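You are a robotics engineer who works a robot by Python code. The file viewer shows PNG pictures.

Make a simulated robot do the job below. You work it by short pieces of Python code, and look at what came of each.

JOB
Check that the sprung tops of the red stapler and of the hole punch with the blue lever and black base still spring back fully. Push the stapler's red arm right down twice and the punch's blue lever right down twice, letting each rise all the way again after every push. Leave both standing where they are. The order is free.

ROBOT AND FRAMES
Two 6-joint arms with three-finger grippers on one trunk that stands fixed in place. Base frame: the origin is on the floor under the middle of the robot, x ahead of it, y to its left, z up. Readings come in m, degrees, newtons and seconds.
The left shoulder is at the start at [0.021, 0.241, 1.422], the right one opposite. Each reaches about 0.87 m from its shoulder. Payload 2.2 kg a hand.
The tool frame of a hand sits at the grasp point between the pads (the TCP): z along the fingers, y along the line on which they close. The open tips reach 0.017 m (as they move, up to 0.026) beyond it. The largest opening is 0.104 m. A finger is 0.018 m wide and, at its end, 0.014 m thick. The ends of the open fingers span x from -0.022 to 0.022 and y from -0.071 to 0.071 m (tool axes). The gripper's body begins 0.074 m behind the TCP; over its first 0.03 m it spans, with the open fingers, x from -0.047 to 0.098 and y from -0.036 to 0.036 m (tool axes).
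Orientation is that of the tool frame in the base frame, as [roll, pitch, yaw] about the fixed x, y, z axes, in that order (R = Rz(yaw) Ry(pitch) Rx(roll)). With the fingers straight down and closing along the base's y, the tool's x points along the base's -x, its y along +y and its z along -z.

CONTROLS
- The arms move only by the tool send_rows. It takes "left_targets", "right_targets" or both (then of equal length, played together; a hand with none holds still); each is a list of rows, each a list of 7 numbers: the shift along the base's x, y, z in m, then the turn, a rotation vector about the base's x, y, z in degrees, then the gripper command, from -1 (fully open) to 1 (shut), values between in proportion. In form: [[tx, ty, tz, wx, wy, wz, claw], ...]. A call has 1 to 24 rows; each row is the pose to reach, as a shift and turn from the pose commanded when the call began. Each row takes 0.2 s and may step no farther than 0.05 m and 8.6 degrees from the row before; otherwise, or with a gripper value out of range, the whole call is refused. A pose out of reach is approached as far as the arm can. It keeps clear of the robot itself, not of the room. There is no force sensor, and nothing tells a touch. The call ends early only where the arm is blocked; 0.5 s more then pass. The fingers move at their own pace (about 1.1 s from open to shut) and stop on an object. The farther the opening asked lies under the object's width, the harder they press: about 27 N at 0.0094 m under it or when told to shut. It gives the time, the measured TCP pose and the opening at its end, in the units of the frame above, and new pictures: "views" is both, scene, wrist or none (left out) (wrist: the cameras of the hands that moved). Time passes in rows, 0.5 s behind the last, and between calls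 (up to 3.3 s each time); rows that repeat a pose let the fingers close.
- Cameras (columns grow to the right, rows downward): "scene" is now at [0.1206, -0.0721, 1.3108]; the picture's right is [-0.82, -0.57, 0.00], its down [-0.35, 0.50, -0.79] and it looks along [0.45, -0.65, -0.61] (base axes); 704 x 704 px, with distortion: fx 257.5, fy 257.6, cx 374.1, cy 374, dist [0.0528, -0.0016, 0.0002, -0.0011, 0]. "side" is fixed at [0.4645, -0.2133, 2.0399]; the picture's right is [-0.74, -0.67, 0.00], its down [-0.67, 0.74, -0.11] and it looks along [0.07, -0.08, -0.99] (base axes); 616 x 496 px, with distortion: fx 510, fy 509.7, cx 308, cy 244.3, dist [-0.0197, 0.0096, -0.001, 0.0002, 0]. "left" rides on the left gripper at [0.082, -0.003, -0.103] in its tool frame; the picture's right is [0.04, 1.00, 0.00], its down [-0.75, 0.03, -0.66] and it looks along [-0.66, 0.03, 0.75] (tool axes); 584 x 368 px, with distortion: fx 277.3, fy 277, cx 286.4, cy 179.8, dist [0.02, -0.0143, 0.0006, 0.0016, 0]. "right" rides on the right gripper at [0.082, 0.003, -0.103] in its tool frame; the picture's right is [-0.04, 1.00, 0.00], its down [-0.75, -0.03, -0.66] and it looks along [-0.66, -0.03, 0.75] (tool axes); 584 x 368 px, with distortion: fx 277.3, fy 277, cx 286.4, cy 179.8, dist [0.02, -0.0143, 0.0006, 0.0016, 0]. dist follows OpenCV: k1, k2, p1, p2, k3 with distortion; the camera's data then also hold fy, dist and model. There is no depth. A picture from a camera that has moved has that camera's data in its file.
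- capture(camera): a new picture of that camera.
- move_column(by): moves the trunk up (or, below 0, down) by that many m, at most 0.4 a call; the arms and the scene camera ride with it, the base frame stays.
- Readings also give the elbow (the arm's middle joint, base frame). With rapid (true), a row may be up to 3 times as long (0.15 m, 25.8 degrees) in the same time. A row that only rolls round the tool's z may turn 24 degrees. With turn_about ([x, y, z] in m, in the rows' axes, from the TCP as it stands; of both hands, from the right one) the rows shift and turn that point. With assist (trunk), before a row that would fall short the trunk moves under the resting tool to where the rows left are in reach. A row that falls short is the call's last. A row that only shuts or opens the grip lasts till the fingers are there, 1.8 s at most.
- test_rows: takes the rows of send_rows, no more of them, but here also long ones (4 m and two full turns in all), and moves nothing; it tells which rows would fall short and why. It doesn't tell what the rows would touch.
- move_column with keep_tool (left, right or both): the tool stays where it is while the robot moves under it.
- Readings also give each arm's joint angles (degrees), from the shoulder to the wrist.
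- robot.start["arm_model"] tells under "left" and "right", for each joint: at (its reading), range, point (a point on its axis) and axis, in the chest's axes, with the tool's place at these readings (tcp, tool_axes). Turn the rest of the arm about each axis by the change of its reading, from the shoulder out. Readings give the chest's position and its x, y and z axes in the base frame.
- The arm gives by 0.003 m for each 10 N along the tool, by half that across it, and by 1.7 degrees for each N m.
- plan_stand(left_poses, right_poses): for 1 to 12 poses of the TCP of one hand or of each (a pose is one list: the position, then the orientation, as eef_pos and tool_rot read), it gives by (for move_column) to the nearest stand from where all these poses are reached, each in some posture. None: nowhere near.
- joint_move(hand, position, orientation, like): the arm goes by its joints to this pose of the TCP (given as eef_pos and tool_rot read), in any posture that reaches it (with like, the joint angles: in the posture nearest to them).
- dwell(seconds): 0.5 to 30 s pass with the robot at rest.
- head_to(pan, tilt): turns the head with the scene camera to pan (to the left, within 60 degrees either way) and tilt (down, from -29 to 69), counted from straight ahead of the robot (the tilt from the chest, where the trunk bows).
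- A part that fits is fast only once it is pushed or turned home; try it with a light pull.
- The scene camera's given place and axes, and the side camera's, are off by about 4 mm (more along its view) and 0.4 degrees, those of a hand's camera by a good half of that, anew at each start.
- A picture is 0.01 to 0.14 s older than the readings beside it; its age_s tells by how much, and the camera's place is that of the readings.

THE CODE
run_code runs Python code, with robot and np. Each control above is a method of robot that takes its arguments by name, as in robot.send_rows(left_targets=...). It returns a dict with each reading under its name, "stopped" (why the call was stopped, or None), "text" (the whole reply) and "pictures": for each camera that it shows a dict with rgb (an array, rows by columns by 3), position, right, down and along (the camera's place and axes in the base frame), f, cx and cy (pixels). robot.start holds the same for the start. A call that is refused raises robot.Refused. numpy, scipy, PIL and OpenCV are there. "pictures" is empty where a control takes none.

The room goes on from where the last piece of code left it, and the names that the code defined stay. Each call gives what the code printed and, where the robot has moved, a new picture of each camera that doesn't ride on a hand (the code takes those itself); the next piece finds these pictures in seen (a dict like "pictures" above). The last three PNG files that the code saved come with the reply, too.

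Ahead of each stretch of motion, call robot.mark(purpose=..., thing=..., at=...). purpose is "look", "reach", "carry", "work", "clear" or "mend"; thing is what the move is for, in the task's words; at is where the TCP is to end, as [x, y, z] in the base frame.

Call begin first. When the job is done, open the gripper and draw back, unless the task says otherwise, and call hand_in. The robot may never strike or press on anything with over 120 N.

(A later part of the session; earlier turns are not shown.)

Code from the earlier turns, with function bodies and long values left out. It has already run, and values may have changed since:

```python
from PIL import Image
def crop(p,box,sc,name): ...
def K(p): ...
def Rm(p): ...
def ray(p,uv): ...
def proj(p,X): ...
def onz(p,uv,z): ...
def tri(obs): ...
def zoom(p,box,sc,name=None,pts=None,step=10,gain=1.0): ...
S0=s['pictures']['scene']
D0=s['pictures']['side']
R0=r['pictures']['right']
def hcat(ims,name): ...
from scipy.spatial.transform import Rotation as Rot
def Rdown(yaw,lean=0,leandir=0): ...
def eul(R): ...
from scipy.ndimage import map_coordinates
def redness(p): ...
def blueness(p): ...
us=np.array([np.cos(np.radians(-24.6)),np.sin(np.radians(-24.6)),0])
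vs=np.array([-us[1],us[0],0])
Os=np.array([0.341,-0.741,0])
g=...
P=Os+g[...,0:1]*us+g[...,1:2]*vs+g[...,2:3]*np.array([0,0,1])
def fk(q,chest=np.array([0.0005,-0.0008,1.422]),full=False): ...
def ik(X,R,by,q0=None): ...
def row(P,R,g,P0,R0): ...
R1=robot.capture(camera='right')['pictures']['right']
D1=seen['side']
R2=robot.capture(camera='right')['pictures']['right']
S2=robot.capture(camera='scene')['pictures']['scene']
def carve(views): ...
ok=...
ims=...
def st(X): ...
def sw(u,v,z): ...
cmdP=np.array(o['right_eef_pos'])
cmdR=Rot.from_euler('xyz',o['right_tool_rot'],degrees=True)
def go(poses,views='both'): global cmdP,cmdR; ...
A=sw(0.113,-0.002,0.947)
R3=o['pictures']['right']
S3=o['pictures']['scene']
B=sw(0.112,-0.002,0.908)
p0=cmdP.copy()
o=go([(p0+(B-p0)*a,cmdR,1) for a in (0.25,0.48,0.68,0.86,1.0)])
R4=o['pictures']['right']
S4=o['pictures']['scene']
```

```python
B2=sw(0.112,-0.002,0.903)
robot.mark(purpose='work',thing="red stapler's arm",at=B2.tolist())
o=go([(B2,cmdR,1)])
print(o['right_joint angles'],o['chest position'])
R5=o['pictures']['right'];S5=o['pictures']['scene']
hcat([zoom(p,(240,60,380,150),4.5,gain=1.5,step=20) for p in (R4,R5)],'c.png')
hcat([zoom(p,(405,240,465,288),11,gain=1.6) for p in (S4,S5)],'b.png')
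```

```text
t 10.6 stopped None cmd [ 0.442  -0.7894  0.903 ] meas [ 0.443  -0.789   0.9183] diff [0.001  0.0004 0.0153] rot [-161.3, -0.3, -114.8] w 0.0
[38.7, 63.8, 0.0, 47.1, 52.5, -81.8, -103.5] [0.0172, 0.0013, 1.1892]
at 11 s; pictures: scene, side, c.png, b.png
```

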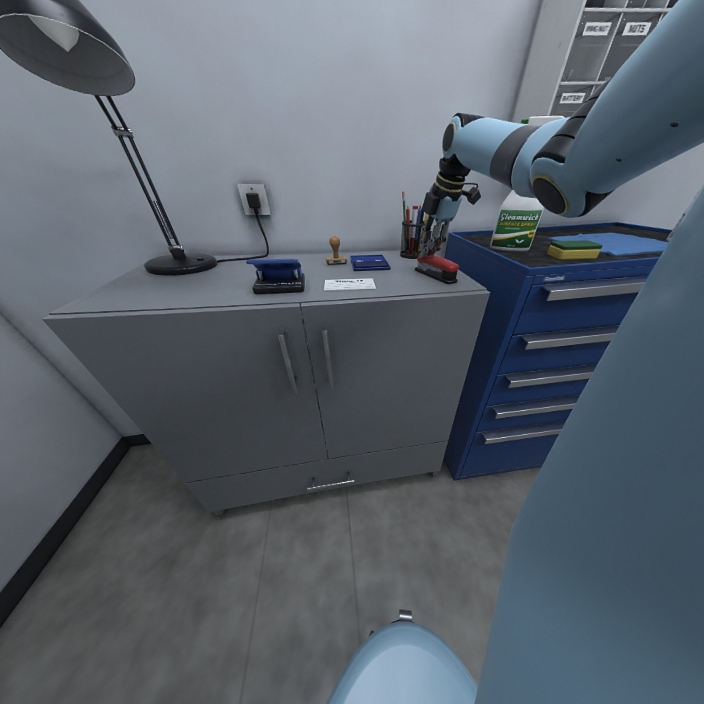

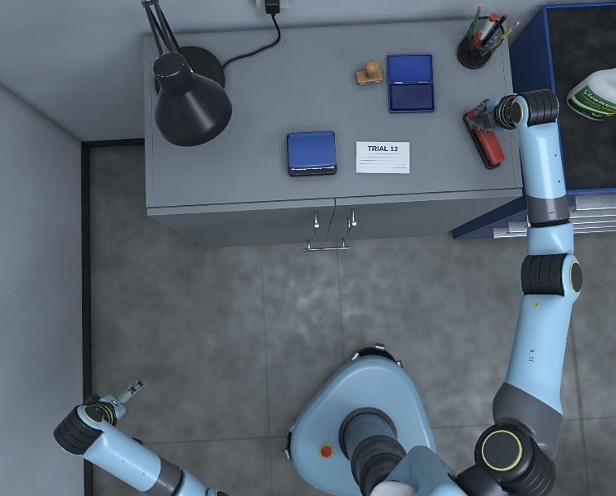

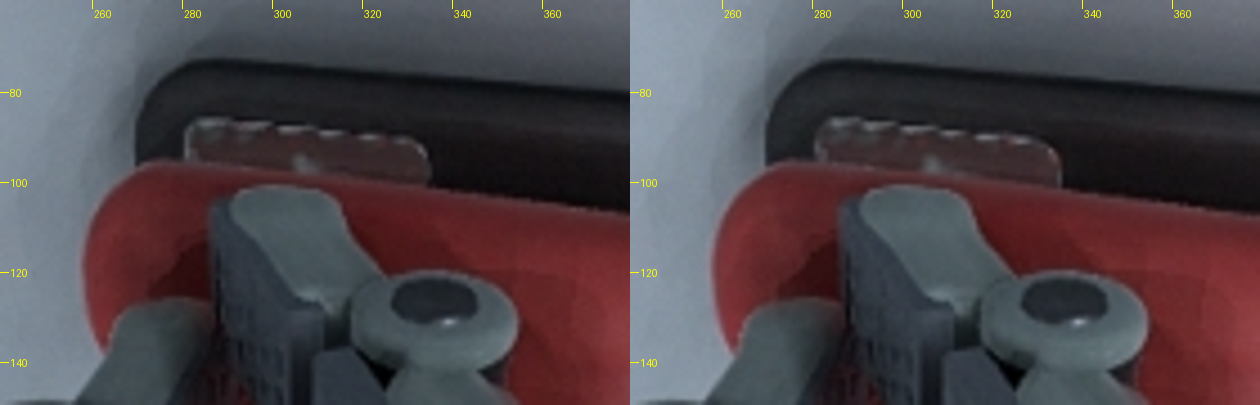

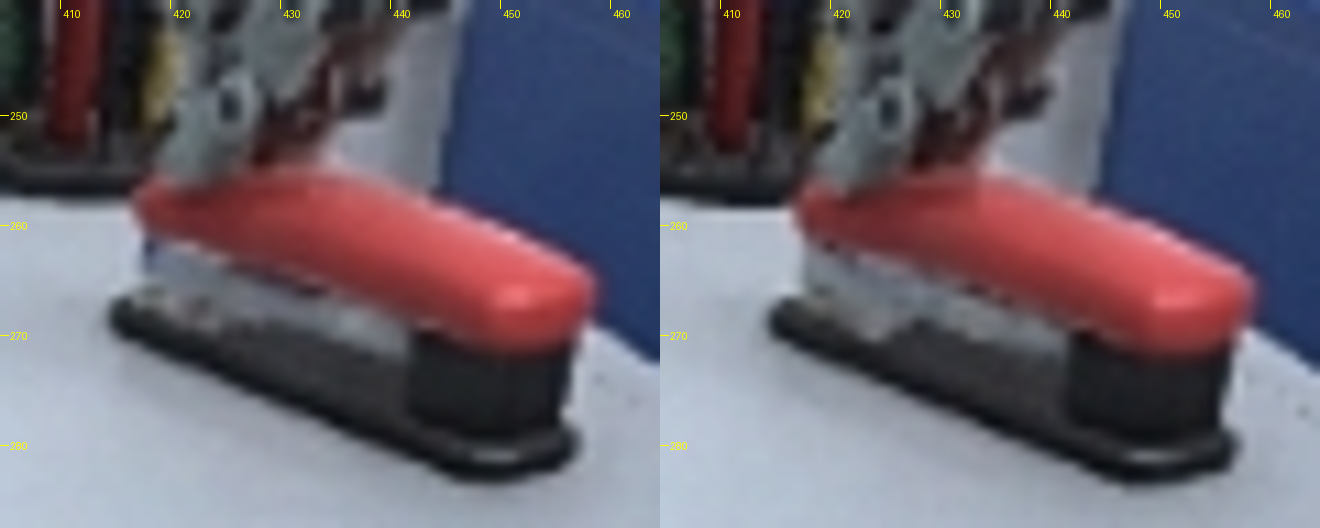

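```python
robot.mark(purpose='work',thing="red stapler's arm",at=A.tolist())
p0=cmdP.copy()
o=go([(p0+(A-p0)*a,cmdR,1) for a in (0.28,0.55,0.8,1.0)])
R6=o['pictures']['right'];S6=o['pictures']['scene']
def vcat(ims,name):
    W=max(i.width for i in ims);H=sum(i.height for i in ims)
    o_=Image.new('RGB',(W,H));y=0
    for i in ims:o_.paste(i,(0,y));y+=i.height
    o_.save(name)
vcat([zoom(p,(250,45,570,170),3.5,gain=1.3,step=20) for p in (R3,R6)],'c.png')
hcat([zoom(p,(405,235,465,288),11,gain=1.6) for p in (S3,S6)],'b.png')
```

```text
t 11.7 stopped None cmd [ 0.4429 -0.7899  0.947 ] meas [ 0.4431 -0.7897  0.9485] diff [0.0002 0.0002 0.0015] rot [-162.3, 0.0, -114.8] w 0.0
at 12 s; pictures: scene, side, c.png, b.png
```

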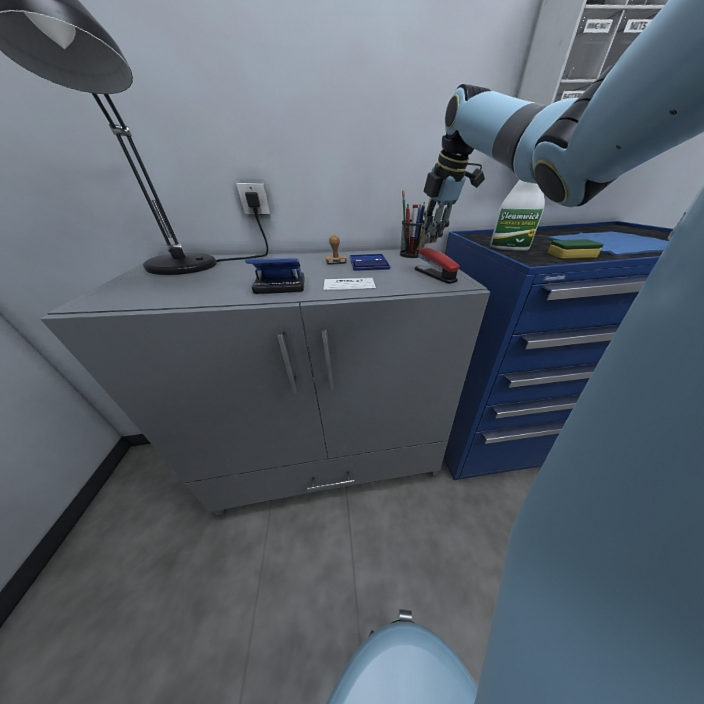

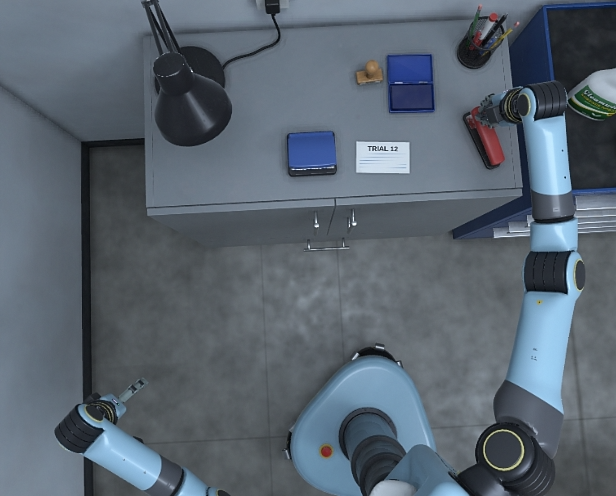

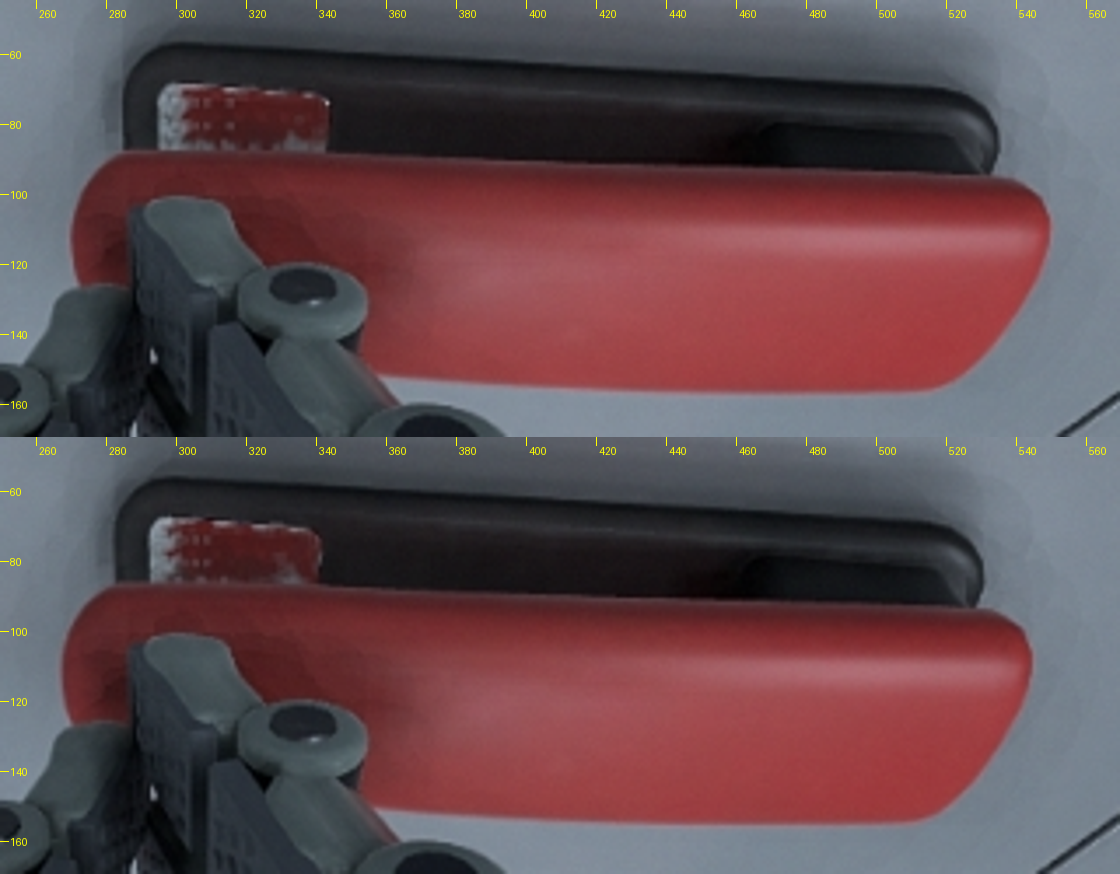

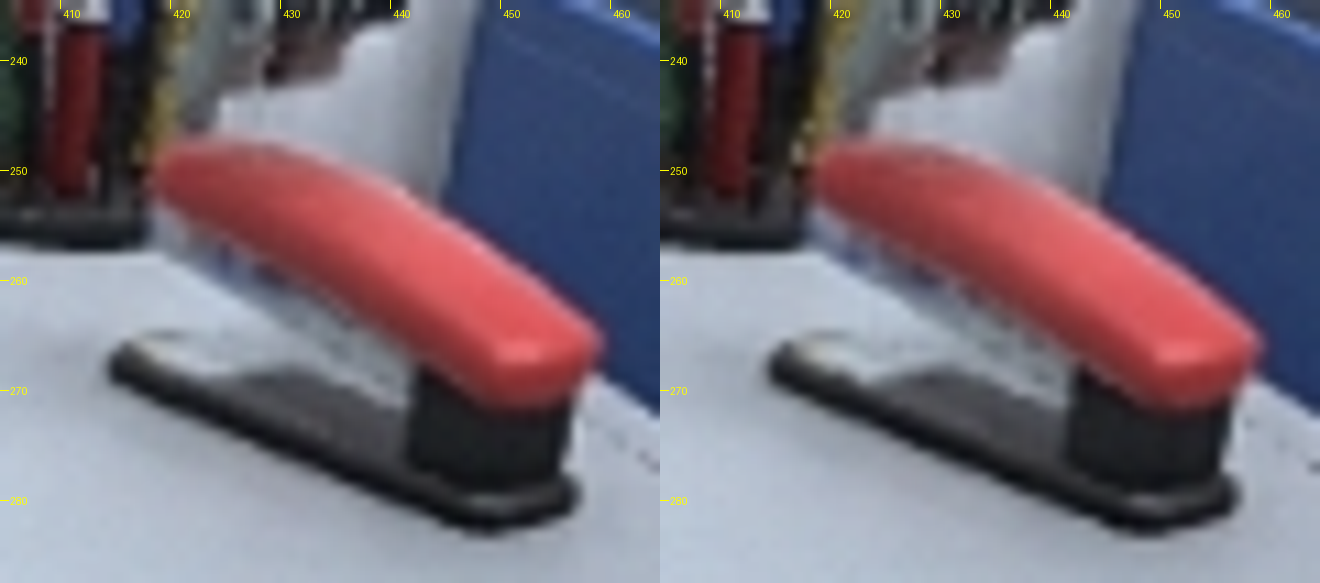

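```python
B=sw(0.112,-0.002,0.906)
robot.mark(purpose='work',thing="red stapler's arm",at=B.tolist())
p0=cmdP.copy()
o=go([(p0+(B-p0)*a,cmdR,1) for a in (0.25,0.48,0.68,0.86,1.0)])
R7=o['pictures']['right'];S7=o['pictures']['scene']
hcat([zoom(S7,(405,240,465,288),11,gain=1.6),zoom(R7,(240,60,380,150),4.5,gain=1.5,step=20)],'a.png')
hcat([zoom(R1,(272,162,342,242),9,gain=1.5),zoom(R2,(232,248,315,318),8,gain=1.8)],'b.png')
zoom(S2,(238,248,314,300),14,'c.png',gain=1.8)
```

```text
t 13.0 stopped None cmd [ 0.442  -0.7894  0.906 ] meas [ 0.4429 -0.7899  0.9169] diff [ 0.0009 -0.0005  0.0109] rot [-161.5, -0.2, -114.8] w 0.0
at 13 s; pictures: scene, side, a.png, b.png, c.png
```

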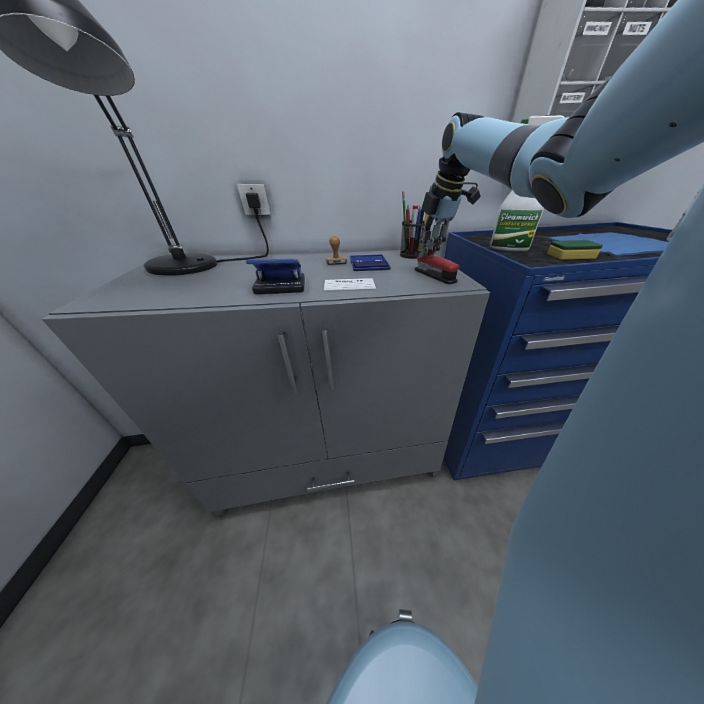

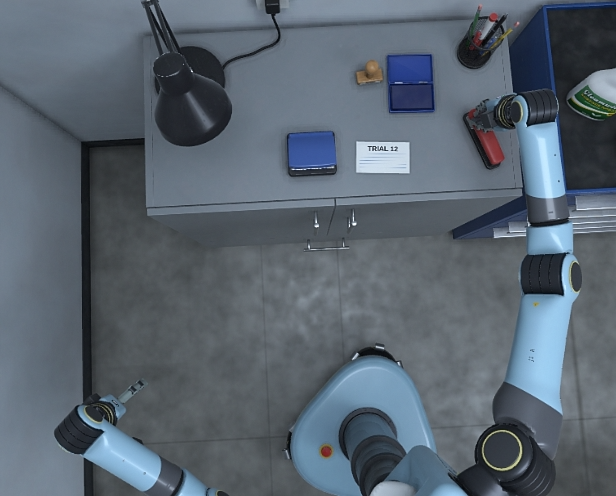

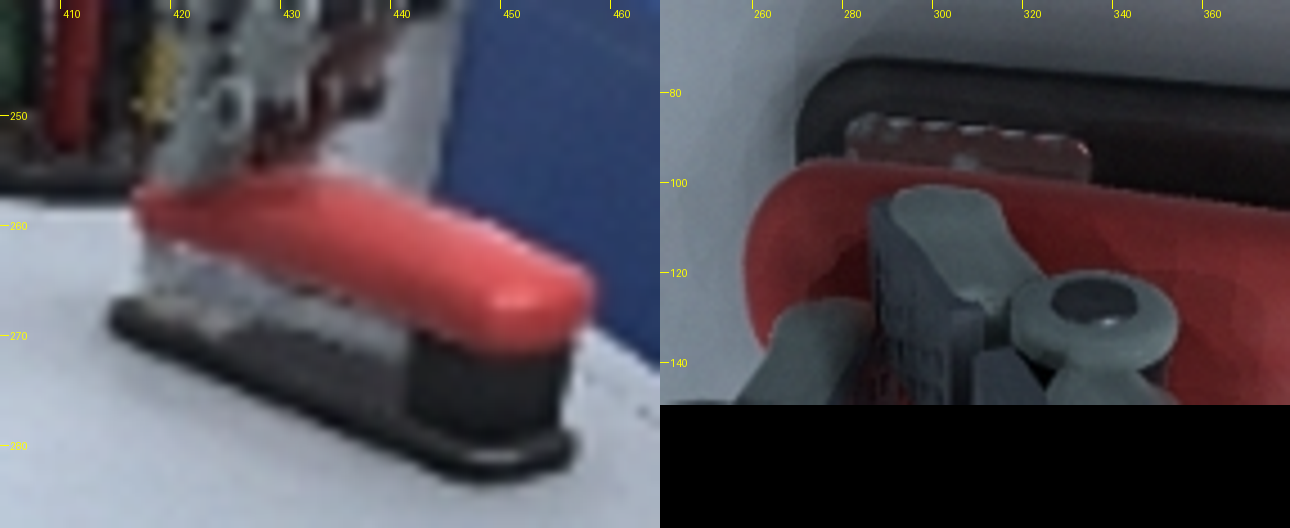

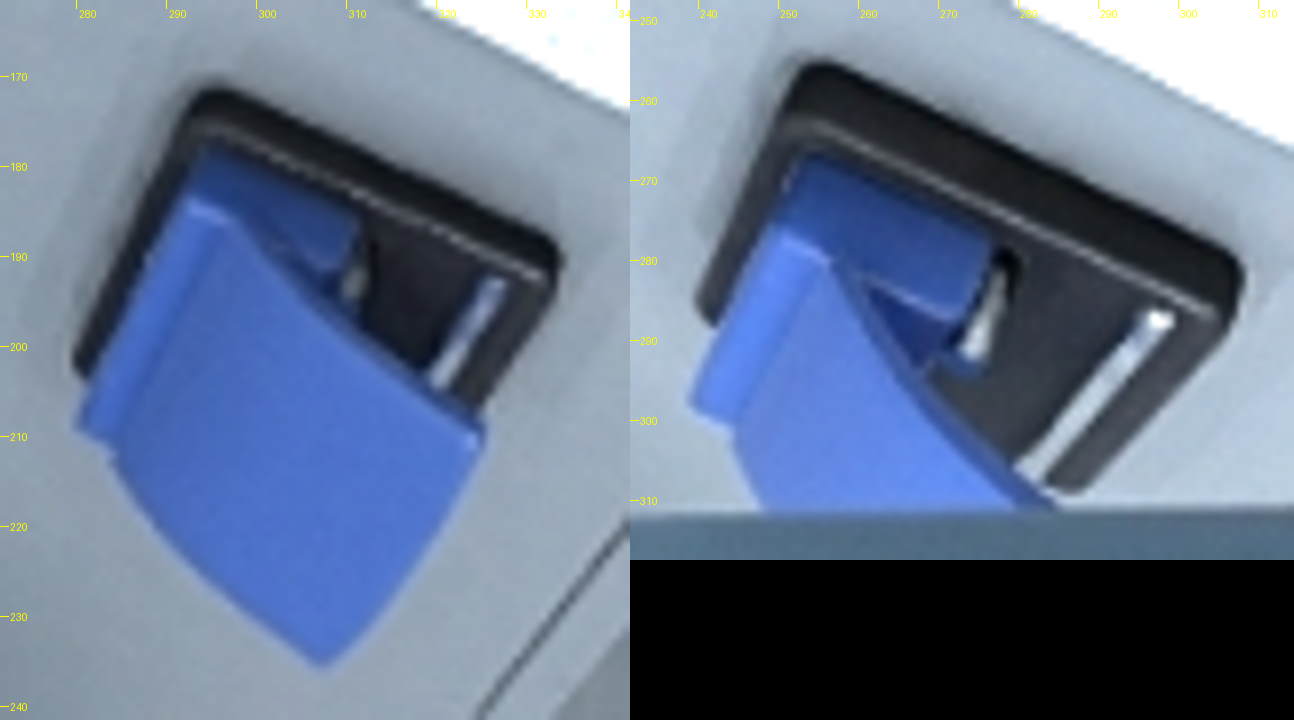

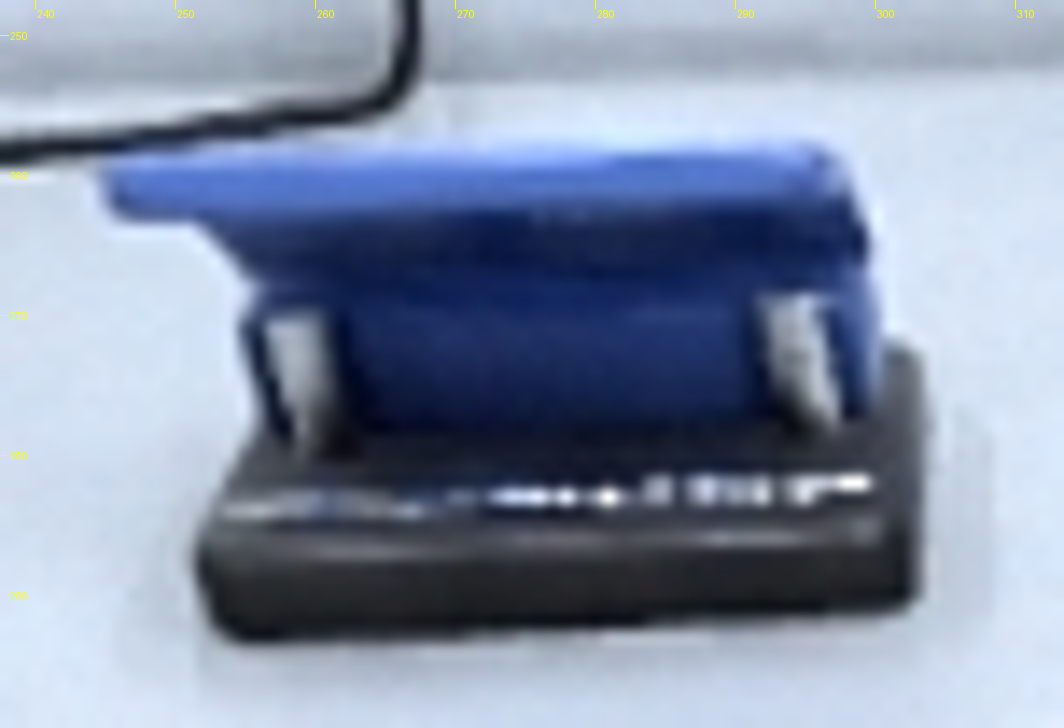

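```python
fr,e=tri([(R0,(327.7,223.3)),(R1,(324,210.3)),(D0,(334.5,163)),(S2,(296.5,259.8))]);print(fr,e)
fl,e=tri([(R0,(366.5,249.3)),(R1,(307.3,235)),(D0,(289,165.7)),(S2,(245.5,260))]);print(fl,e)
rr,e=tri([(R0,(295,229)),(R1,(297,187)),(R2,(256,280.3))]);print(rr,e)
wp=(fl-fr);wp[2]=0;wp/=np.linalg.norm(wp); up_=np.array([wp[1],-wp[0],0]); print('width dir',wp,'to rear',up_,np.degrees(np.arctan2(up_[1],up_[0])))
Op=(fr+fl)/2;Op[2]=0
def pl(X): X=np.array(X);return np.array([(X-Op)@up_,(X-Op)@wp,X[2]]).round(4)
def pw(u,w,z): return Op+u*up_+w*wp+np.array([0,0,z])
print(Op,pl(fr),pl(rr))
def onside(p,uv,w):
    o_,d=ray(p,uv);t=(w-(o_-Op)@wp)/(d@wp);return pl(o_+d*t)
w0=pl(fr)[1]
print('top edge R0',[onside(R0,uv,w0) for uv in [(295,229),(302,229.7),(310,228.5),(319,226),(327.7,223.3)]])
print('top edge R2',[onside(R2,uv,w0) for uv in [(256,280.3),(260,288),(265,296),(272,304),(278,310)]])
print('frame R2',[onside(R2,uv,w0) for uv in [(251,276),(273,287),(277,277.5),(253,266.5)]])
print('base',[onside(R2,uv,w0-.004) for uv in [(253,262.5),(305,286.5),(254,255),(308,280)]])
Rp=Rdown(45,5,-45)
for lean in (0,3,5,8):
    Rp=Rdown(45,lean,-45)
    print(lean,robot.test_rows(right_targets=[row(A+[0,0,.02],cmdR,1,cmdP,cmdR),row(pw(0.018,0,0.975),Rp,1,cmdP,cmdR),row(pw(0.012,0,0.885),Rp,1,cmdP,cmdR)])['text'])
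```

```text
[ 0.6199 -0.4777  0.9213] [array([-0.4, -1. ]), array([-0.5, -0.9]), array([0.8, 0.8]), array([-1.9, -1.3])]
[ 0.6926 -0.4048  0.9227] [array([-0. , -0.7]), array([-0.5, -0.4]), array([0.5, 0.4]), array([-1. , -0.8])]
[ 0.6693 -0.5289  0.8923] [array([ 0.7, -0.5]), array([ 0. , -1.1]), array([-0.9,  1.4])]
width dir [0.7061 0.7081 0.    ] to rear [ 0.7081 -0.7061  0.    ] -44.92129705566351
[ 0.6562 -0.4413  0.    ] [-0.     -0.0515  0.9213] [ 0.0711 -0.0528  0.8923]
top edge R0 [array([ 0.0742, -0.0515,  0.8909]), array([ 0.0568, -0.0515,  0.9028]), array([ 0.0379, -0.0515,  0.9114]), array([ 0.0178, -0.0515,  0.9181]), array([-0.0006, -0.0515,  0.9237])]
top edge R2 [array([ 0.0707, -0.0515,  0.8889]), array([ 0.0601, -0.0515,  0.8974]), array([ 0.0481, -0.0515,  0.9054]), array([ 0.0336, -0.0515,  0.9119]), array([ 0.0218, -0.0515,  0.9162])]
frame R2 [array([ 0.0809, -0.0515,  0.886 ]), array([ 0.0413, -0.0515,  0.8868]), array([ 0.0407, -0.0515,  0.8692]), array([ 0.0843, -0.0515,  0.8699])]
base [array([ 0.0871, -0.0555,  0.8655]), array([-0.0075, -0.0555,  0.8644]), array([ 0.0909, -0.0555,  0.8525]), array([-0.0094, -0.0555,  0.8515])]
0 right hand would fall short: row 2, 3 (row 2: the arm is stretched; short by 0.011 m and 1.0 degrees; the last pose is in reach with the trunk moved by -0.05 m; with assist the robot looks for a place from which the rows are in reach)
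3 every row is in reach
5 every row is in reach
8 every row is in reach
at 13 s; pictures: scene, side
```

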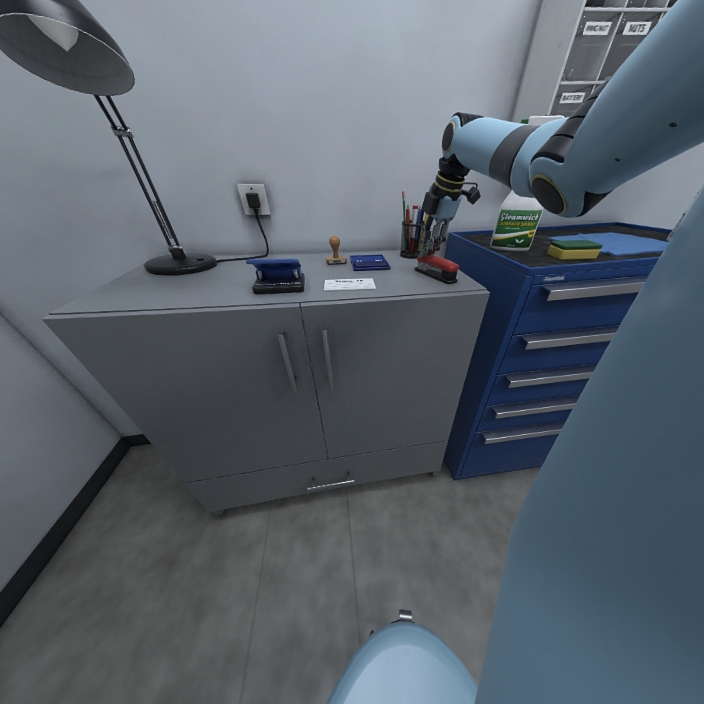

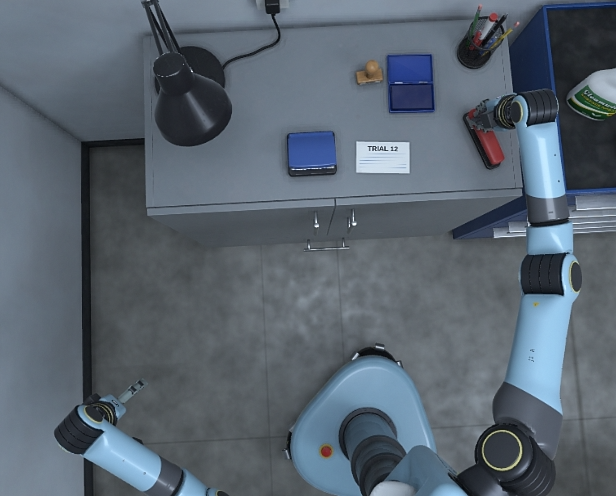

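```python
from scipy.spatial.transform import Slerp
Rp=Rdown(45,5,-45)
C=pw(0.022,0,0.957)
robot.mark(purpose='reach',thing="hole punch's blue lever",at=C.tolist())
a0=sw(0.113,-0.002,0.95)
poses=[(sw(0.112,-0.002,0.918),cmdR,1),(sw(0.1125,-0.002,0.933),cmdR,1),(a0,cmdR,1)]
ctrl=[a0,a0+[0,0,0.05],C+[0,0,0.05],C]
bez=lambda t:(1-t)**3*ctrl[0]+3*t*(1-t)**2*ctrl[1]+3*t*t*(1-t)*ctrl[2]+t**3*ctrl[3]
sl=Slerp([0,1],Rot.concatenate([cmdR,Rp]))
N=13
for i in range(1,N+1):
    t=i/N; poses.append((bez(t),sl(3*t*t-2*t**3),1))
pp=np.array([p[0] for p in poses]);print(np.linalg.norm(np.diff(pp,axis=0),axis=1).max(),[pl(x) for x in pp[-4:]])
print(robot.test_rows(right_targets=[[float(x) for x in row(*p,cmdP,cmdR)] for p in poses])['text'])
o=go(poses)
R8=o['pictures']['right'];S8=o['pictures']['scene']
zoom(R8,(0,0,584,368),2,'c.png',step=50,gain=1.3)
hcat([zoom(S8,(235,215,315,300),8,gain=1.6),zoom(S8,(405,235,465,288),11,gain=1.6)],'b.png')
```

```text
0.046548173721177234 [array([ 0.0319, -0.0537,  0.9827]), array([ 0.0267, -0.0253,  0.9761]), array([ 0.0232, -0.0067,  0.9675]), array([0.022, 0.   , 0.957])]
every row is in reach
t 16.6 stopped None cmd [ 0.6718 -0.4568  0.957 ] meas [ 0.6737 -0.4567  0.9579] diff [0.0019 0.0001 0.0009] rot [-175.2, -0.3, -134.9] w 0.0
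at 17 s; pictures: scene, side, c.png, b.png
```

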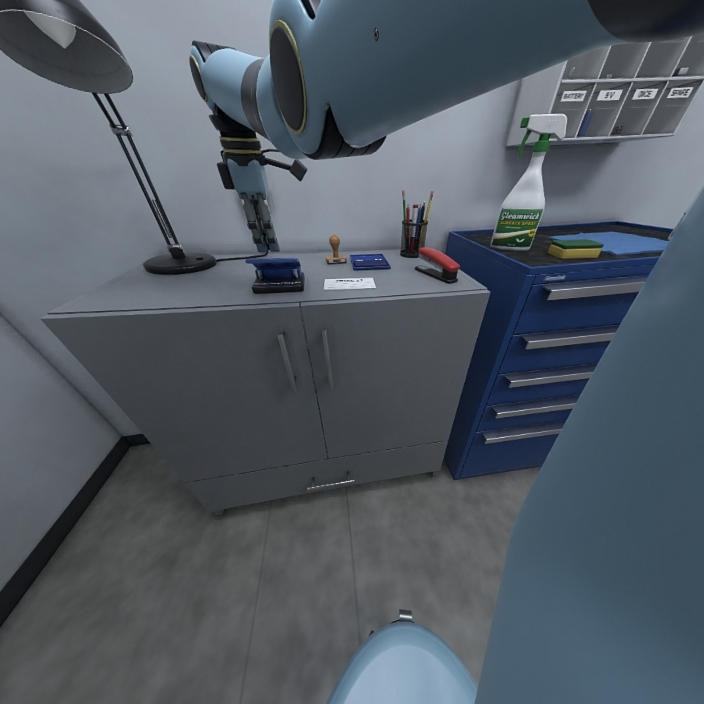

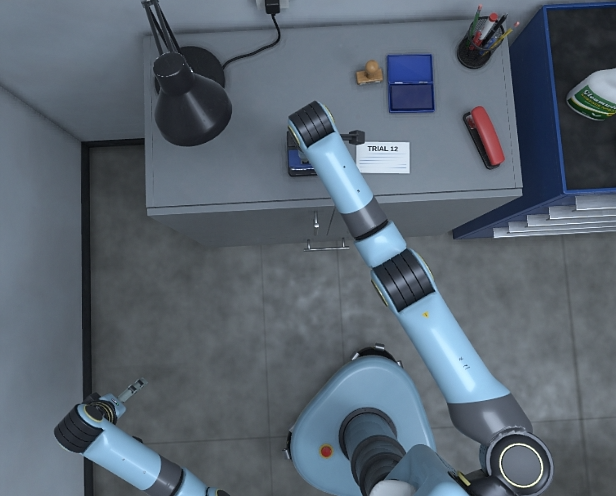

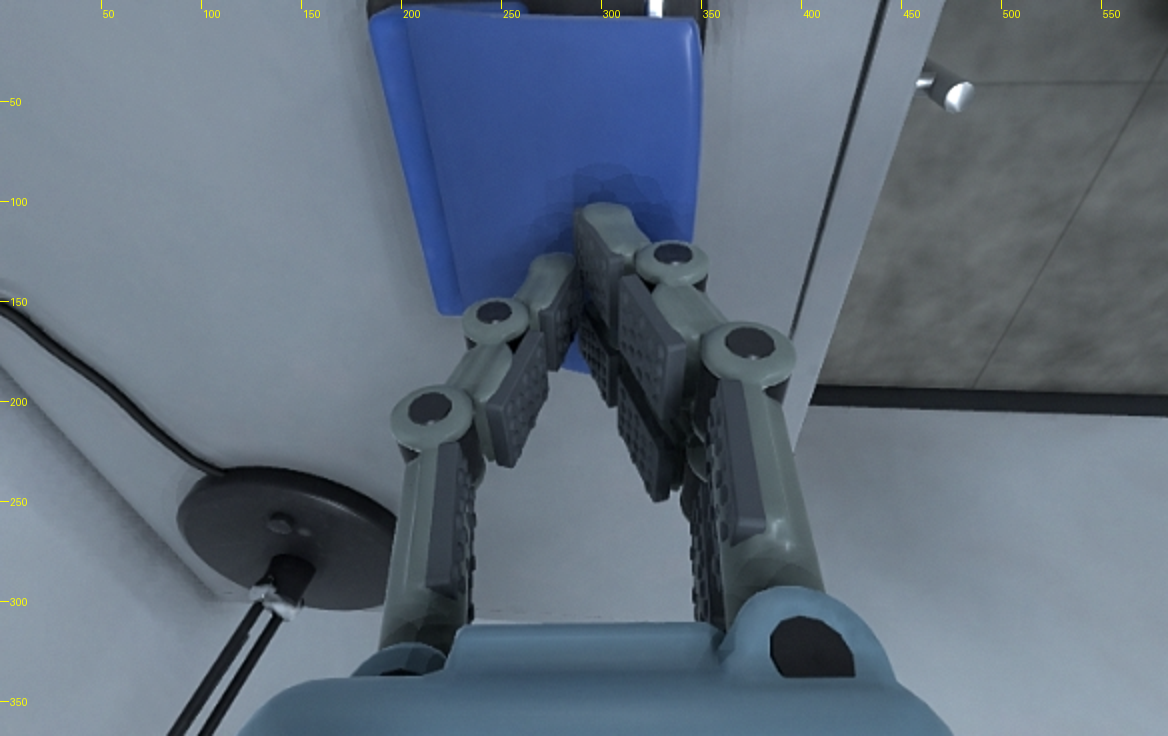

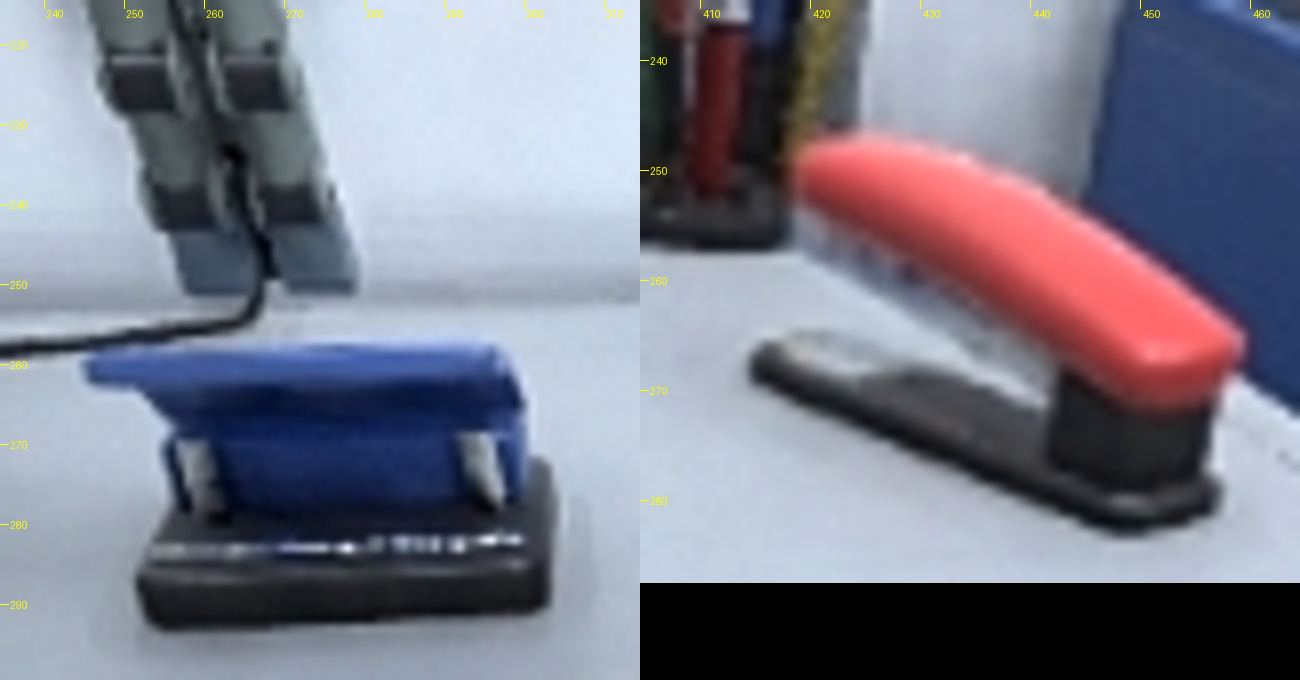

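```python
print('edge',onside(R8,(346,13),w0),'tcp',pl(o['right_eef_pos']))
arc=[(0.021,0.945),(0.018,0.935),(0.015,0.925),(0.013,0.916),(0.012,0.908)]
robot.mark(purpose='work',thing="hole punch's blue lever",at=pw(arc[-1][0],0,arc[-1][1]).tolist())
o=go([(pw(u,0,z),cmdR,1) for u,z in arc])
print(pl(o['right_eef_pos']))
R9=o['pictures']['right'];S9=o['pictures']['scene']
zoom(R9,(0,0,584,368),2,'c.png',step=50,gain=1.3)
hcat([zoom(p,(235,235,315,300),8,gain=1.8) for p in (S8,S9)],'b.png')
```

```text
edge [-0.0044 -0.0515  0.9014] tcp [0.0233 0.0014 0.9579]
t 17.8 stopped None cmd [ 0.6647 -0.4497  0.908 ] meas [ 0.6663 -0.451   0.9256] diff [ 0.0016 -0.0013  0.0176] rot [-174.4, 0.1, -135.0] w 0.0
[0.014  0.0002 0.9256]
at 18 s; pictures: scene, side, c.png, b.png
```

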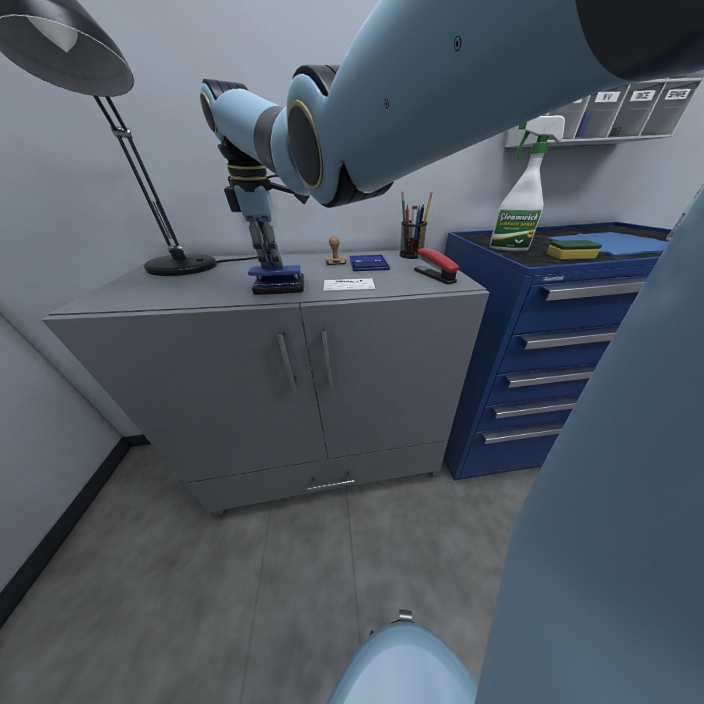

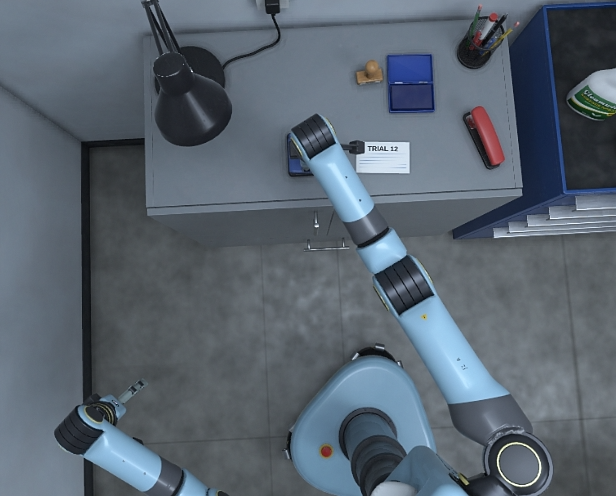

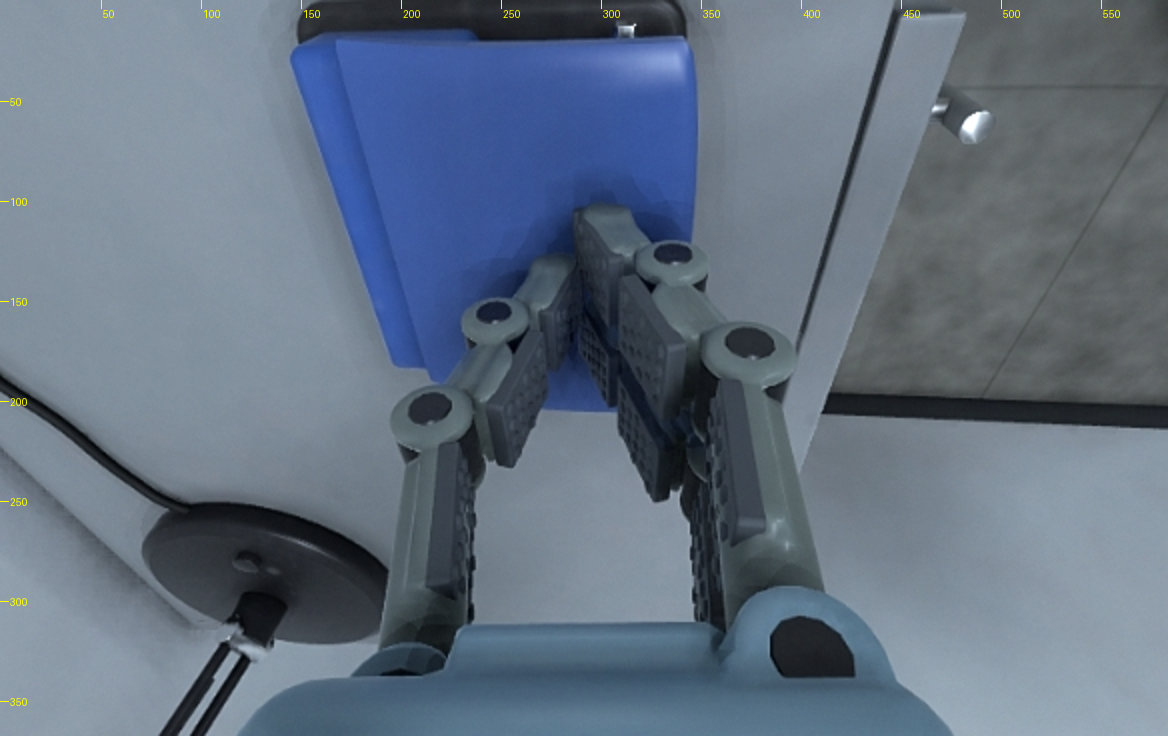

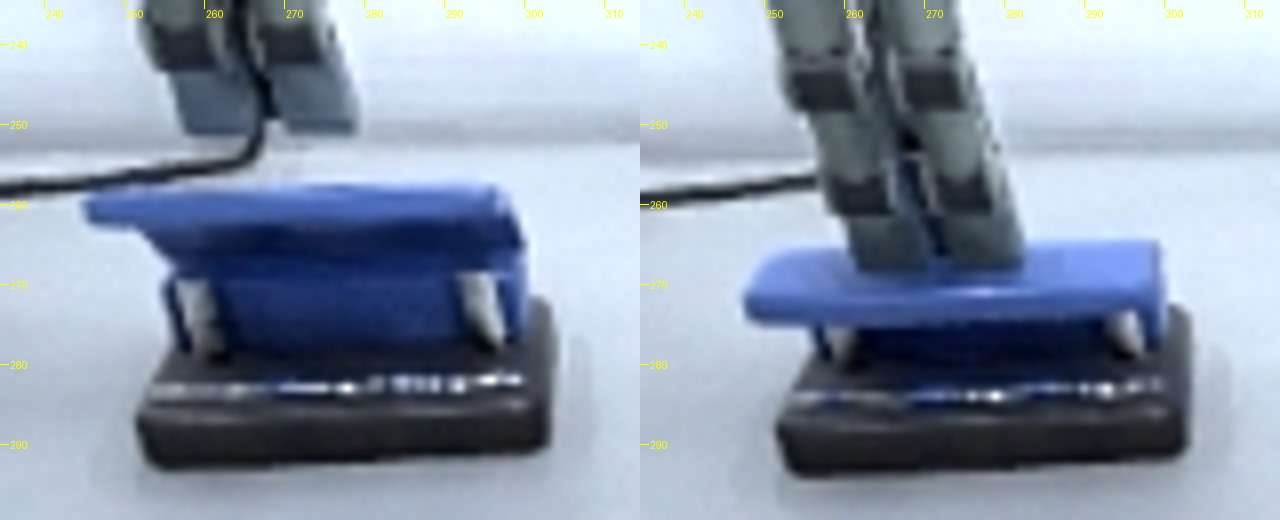

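```python
E=pw(0.012,0,0.904)
robot.mark(purpose='work',thing="hole punch's blue lever",at=E.tolist())
o=go([(E,cmdR,1)])
R10=o['pictures']['right'];S10=o['pictures']['scene']
hcat([zoom(p,(135,0,365,210),2.8,gain=1.5,step=20) for p in (R9,R10)],'c.png')
hcat([zoom(p,(235,235,315,300),8,gain=1.8) for p in (S9,S10)],'b.png')
def edges(p,rows=(30,60,100,150)):
    b=blueness(p);out=[]
    for v in rows:
        l=b[v-1:v+2].mean(0);i=np.where(l>45)[0];i=i[(i>100)&(i<380)]
        a=i[0];c=i[-1]
        out.append((round(a-(l[a]-45)/(l[a]-l[a-1]),1),round(c+(l[c]-45)/(l[c]-l[c+1]),1)))
    return [tuple(float(x) for x in t) for t in out]
for p in (R8,R9,R10): print(edges(p))
```

```text
t 18.3 stopped None cmd [ 0.6647 -0.4497  0.904 ] meas [ 0.6662 -0.4509  0.9253] diff [ 0.0015 -0.0012  0.0213] rot [-174.3, 0.1, -135.0] w 0.0
[(187.5, 350.5), (194.8, 350.4), (204.5, 348.1), (217.1, 237.3)]
[(144.3, 346.6), (154.1, 348.5), (167.7, 346.9), (184.7, 238.2)]
[(144.5, 346.4), (154.3, 348.3), (167.8, 346.6), (184.9, 237.2)]
at 18 s; pictures: scene, side, c.png, b.png
```

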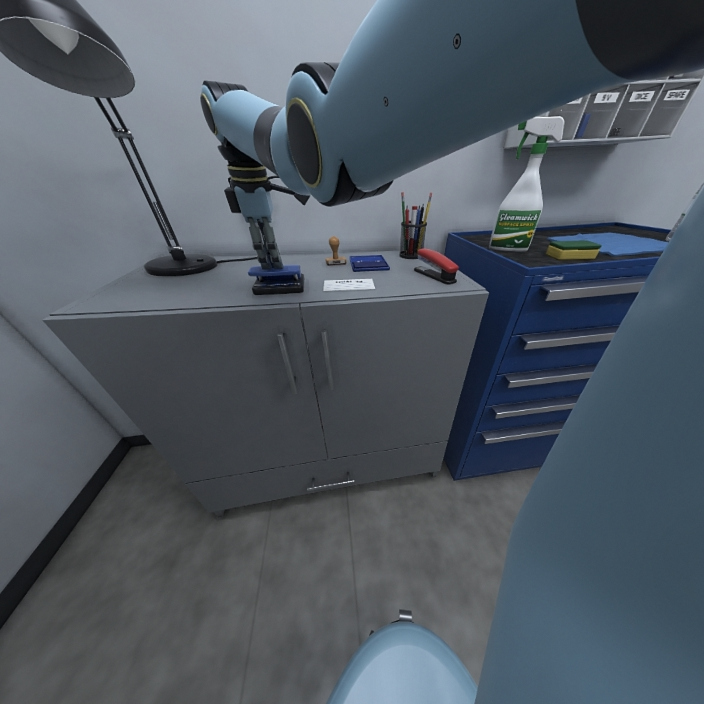

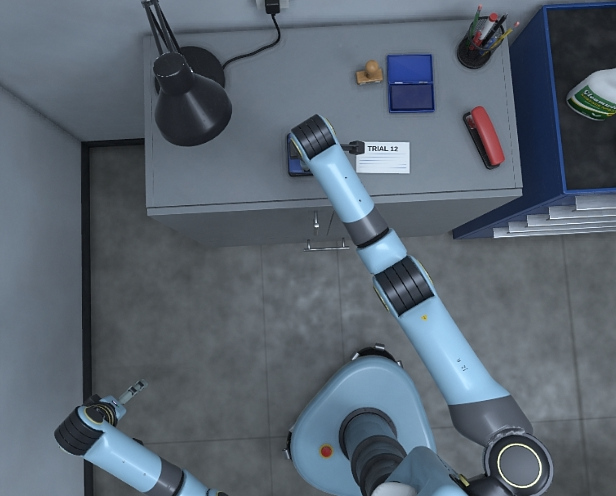

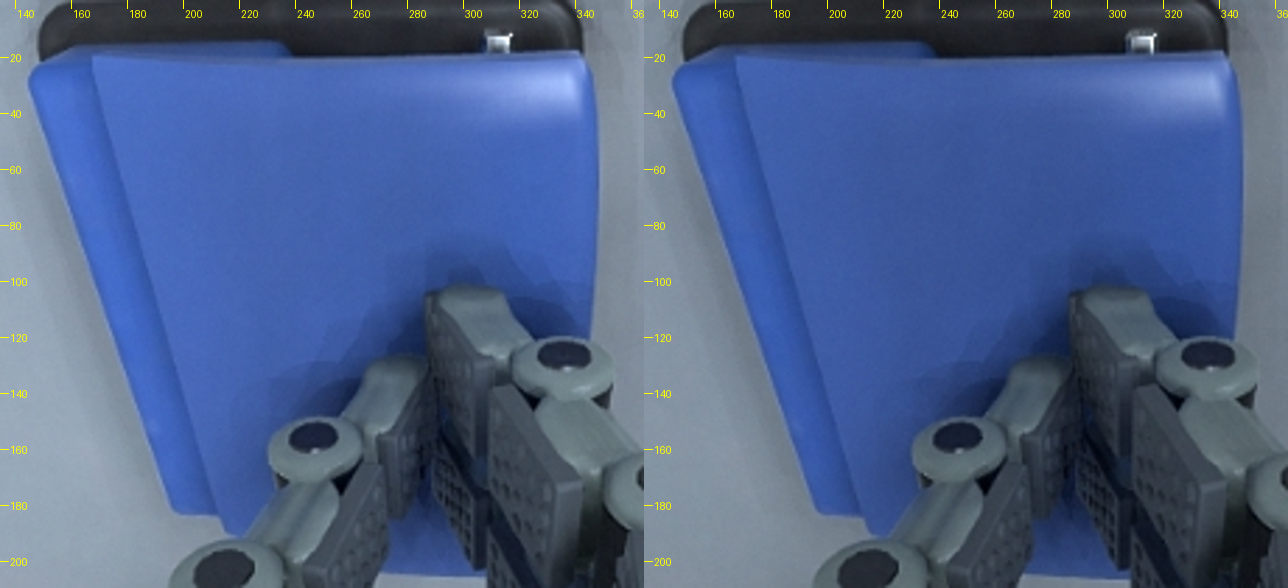

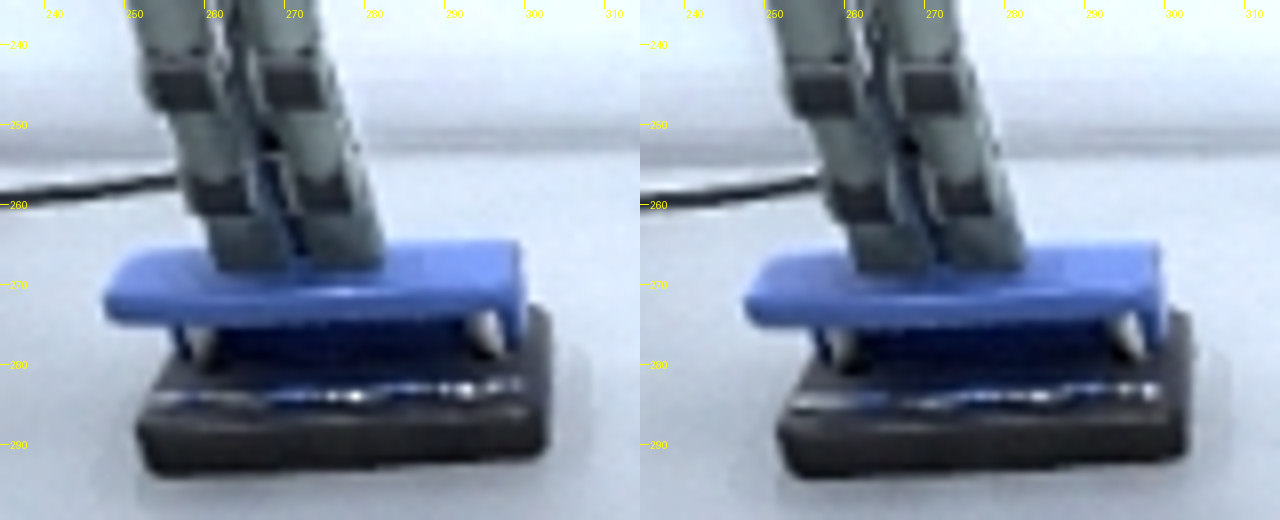

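```python
robot.mark(purpose='work',thing="hole punch's blue lever",at=C.tolist())
o=go([(pw(u,0,z),cmdR,1) for u,z in [(0.013,0.918),(0.016,0.931),(0.020,0.944),(0.022,0.957)]])
R11=o['pictures']['right'];S11=o['pictures']['scene']
hcat([zoom(p,(160,0,365,210),3,gain=1.5,step=20) for p in (R8,R11)],'c.png')
hcat([zoom(p,(235,235,315,300),8,gain=1.8) for p in (S8,S11)],'b.png')
for p in (R8,R11): print(edges(p))
```

```text
t 19.4 stopped None cmd [ 0.6718 -0.4568  0.957 ] meas [ 0.6719 -0.4562  0.9598] diff [0.0001 0.0006 0.0028] rot [-175.1, -0.1, -134.8] w 0.0
[(187.5, 350.5), (194.8, 350.4), (204.5, 348.1), (217.1, 237.3)]
[(185.7, 346.1), (193.3, 346.6), (203.2, 344.4), (215.9, 237.6)]
at 19 s; pictures: scene, side, c.png, b.png
```

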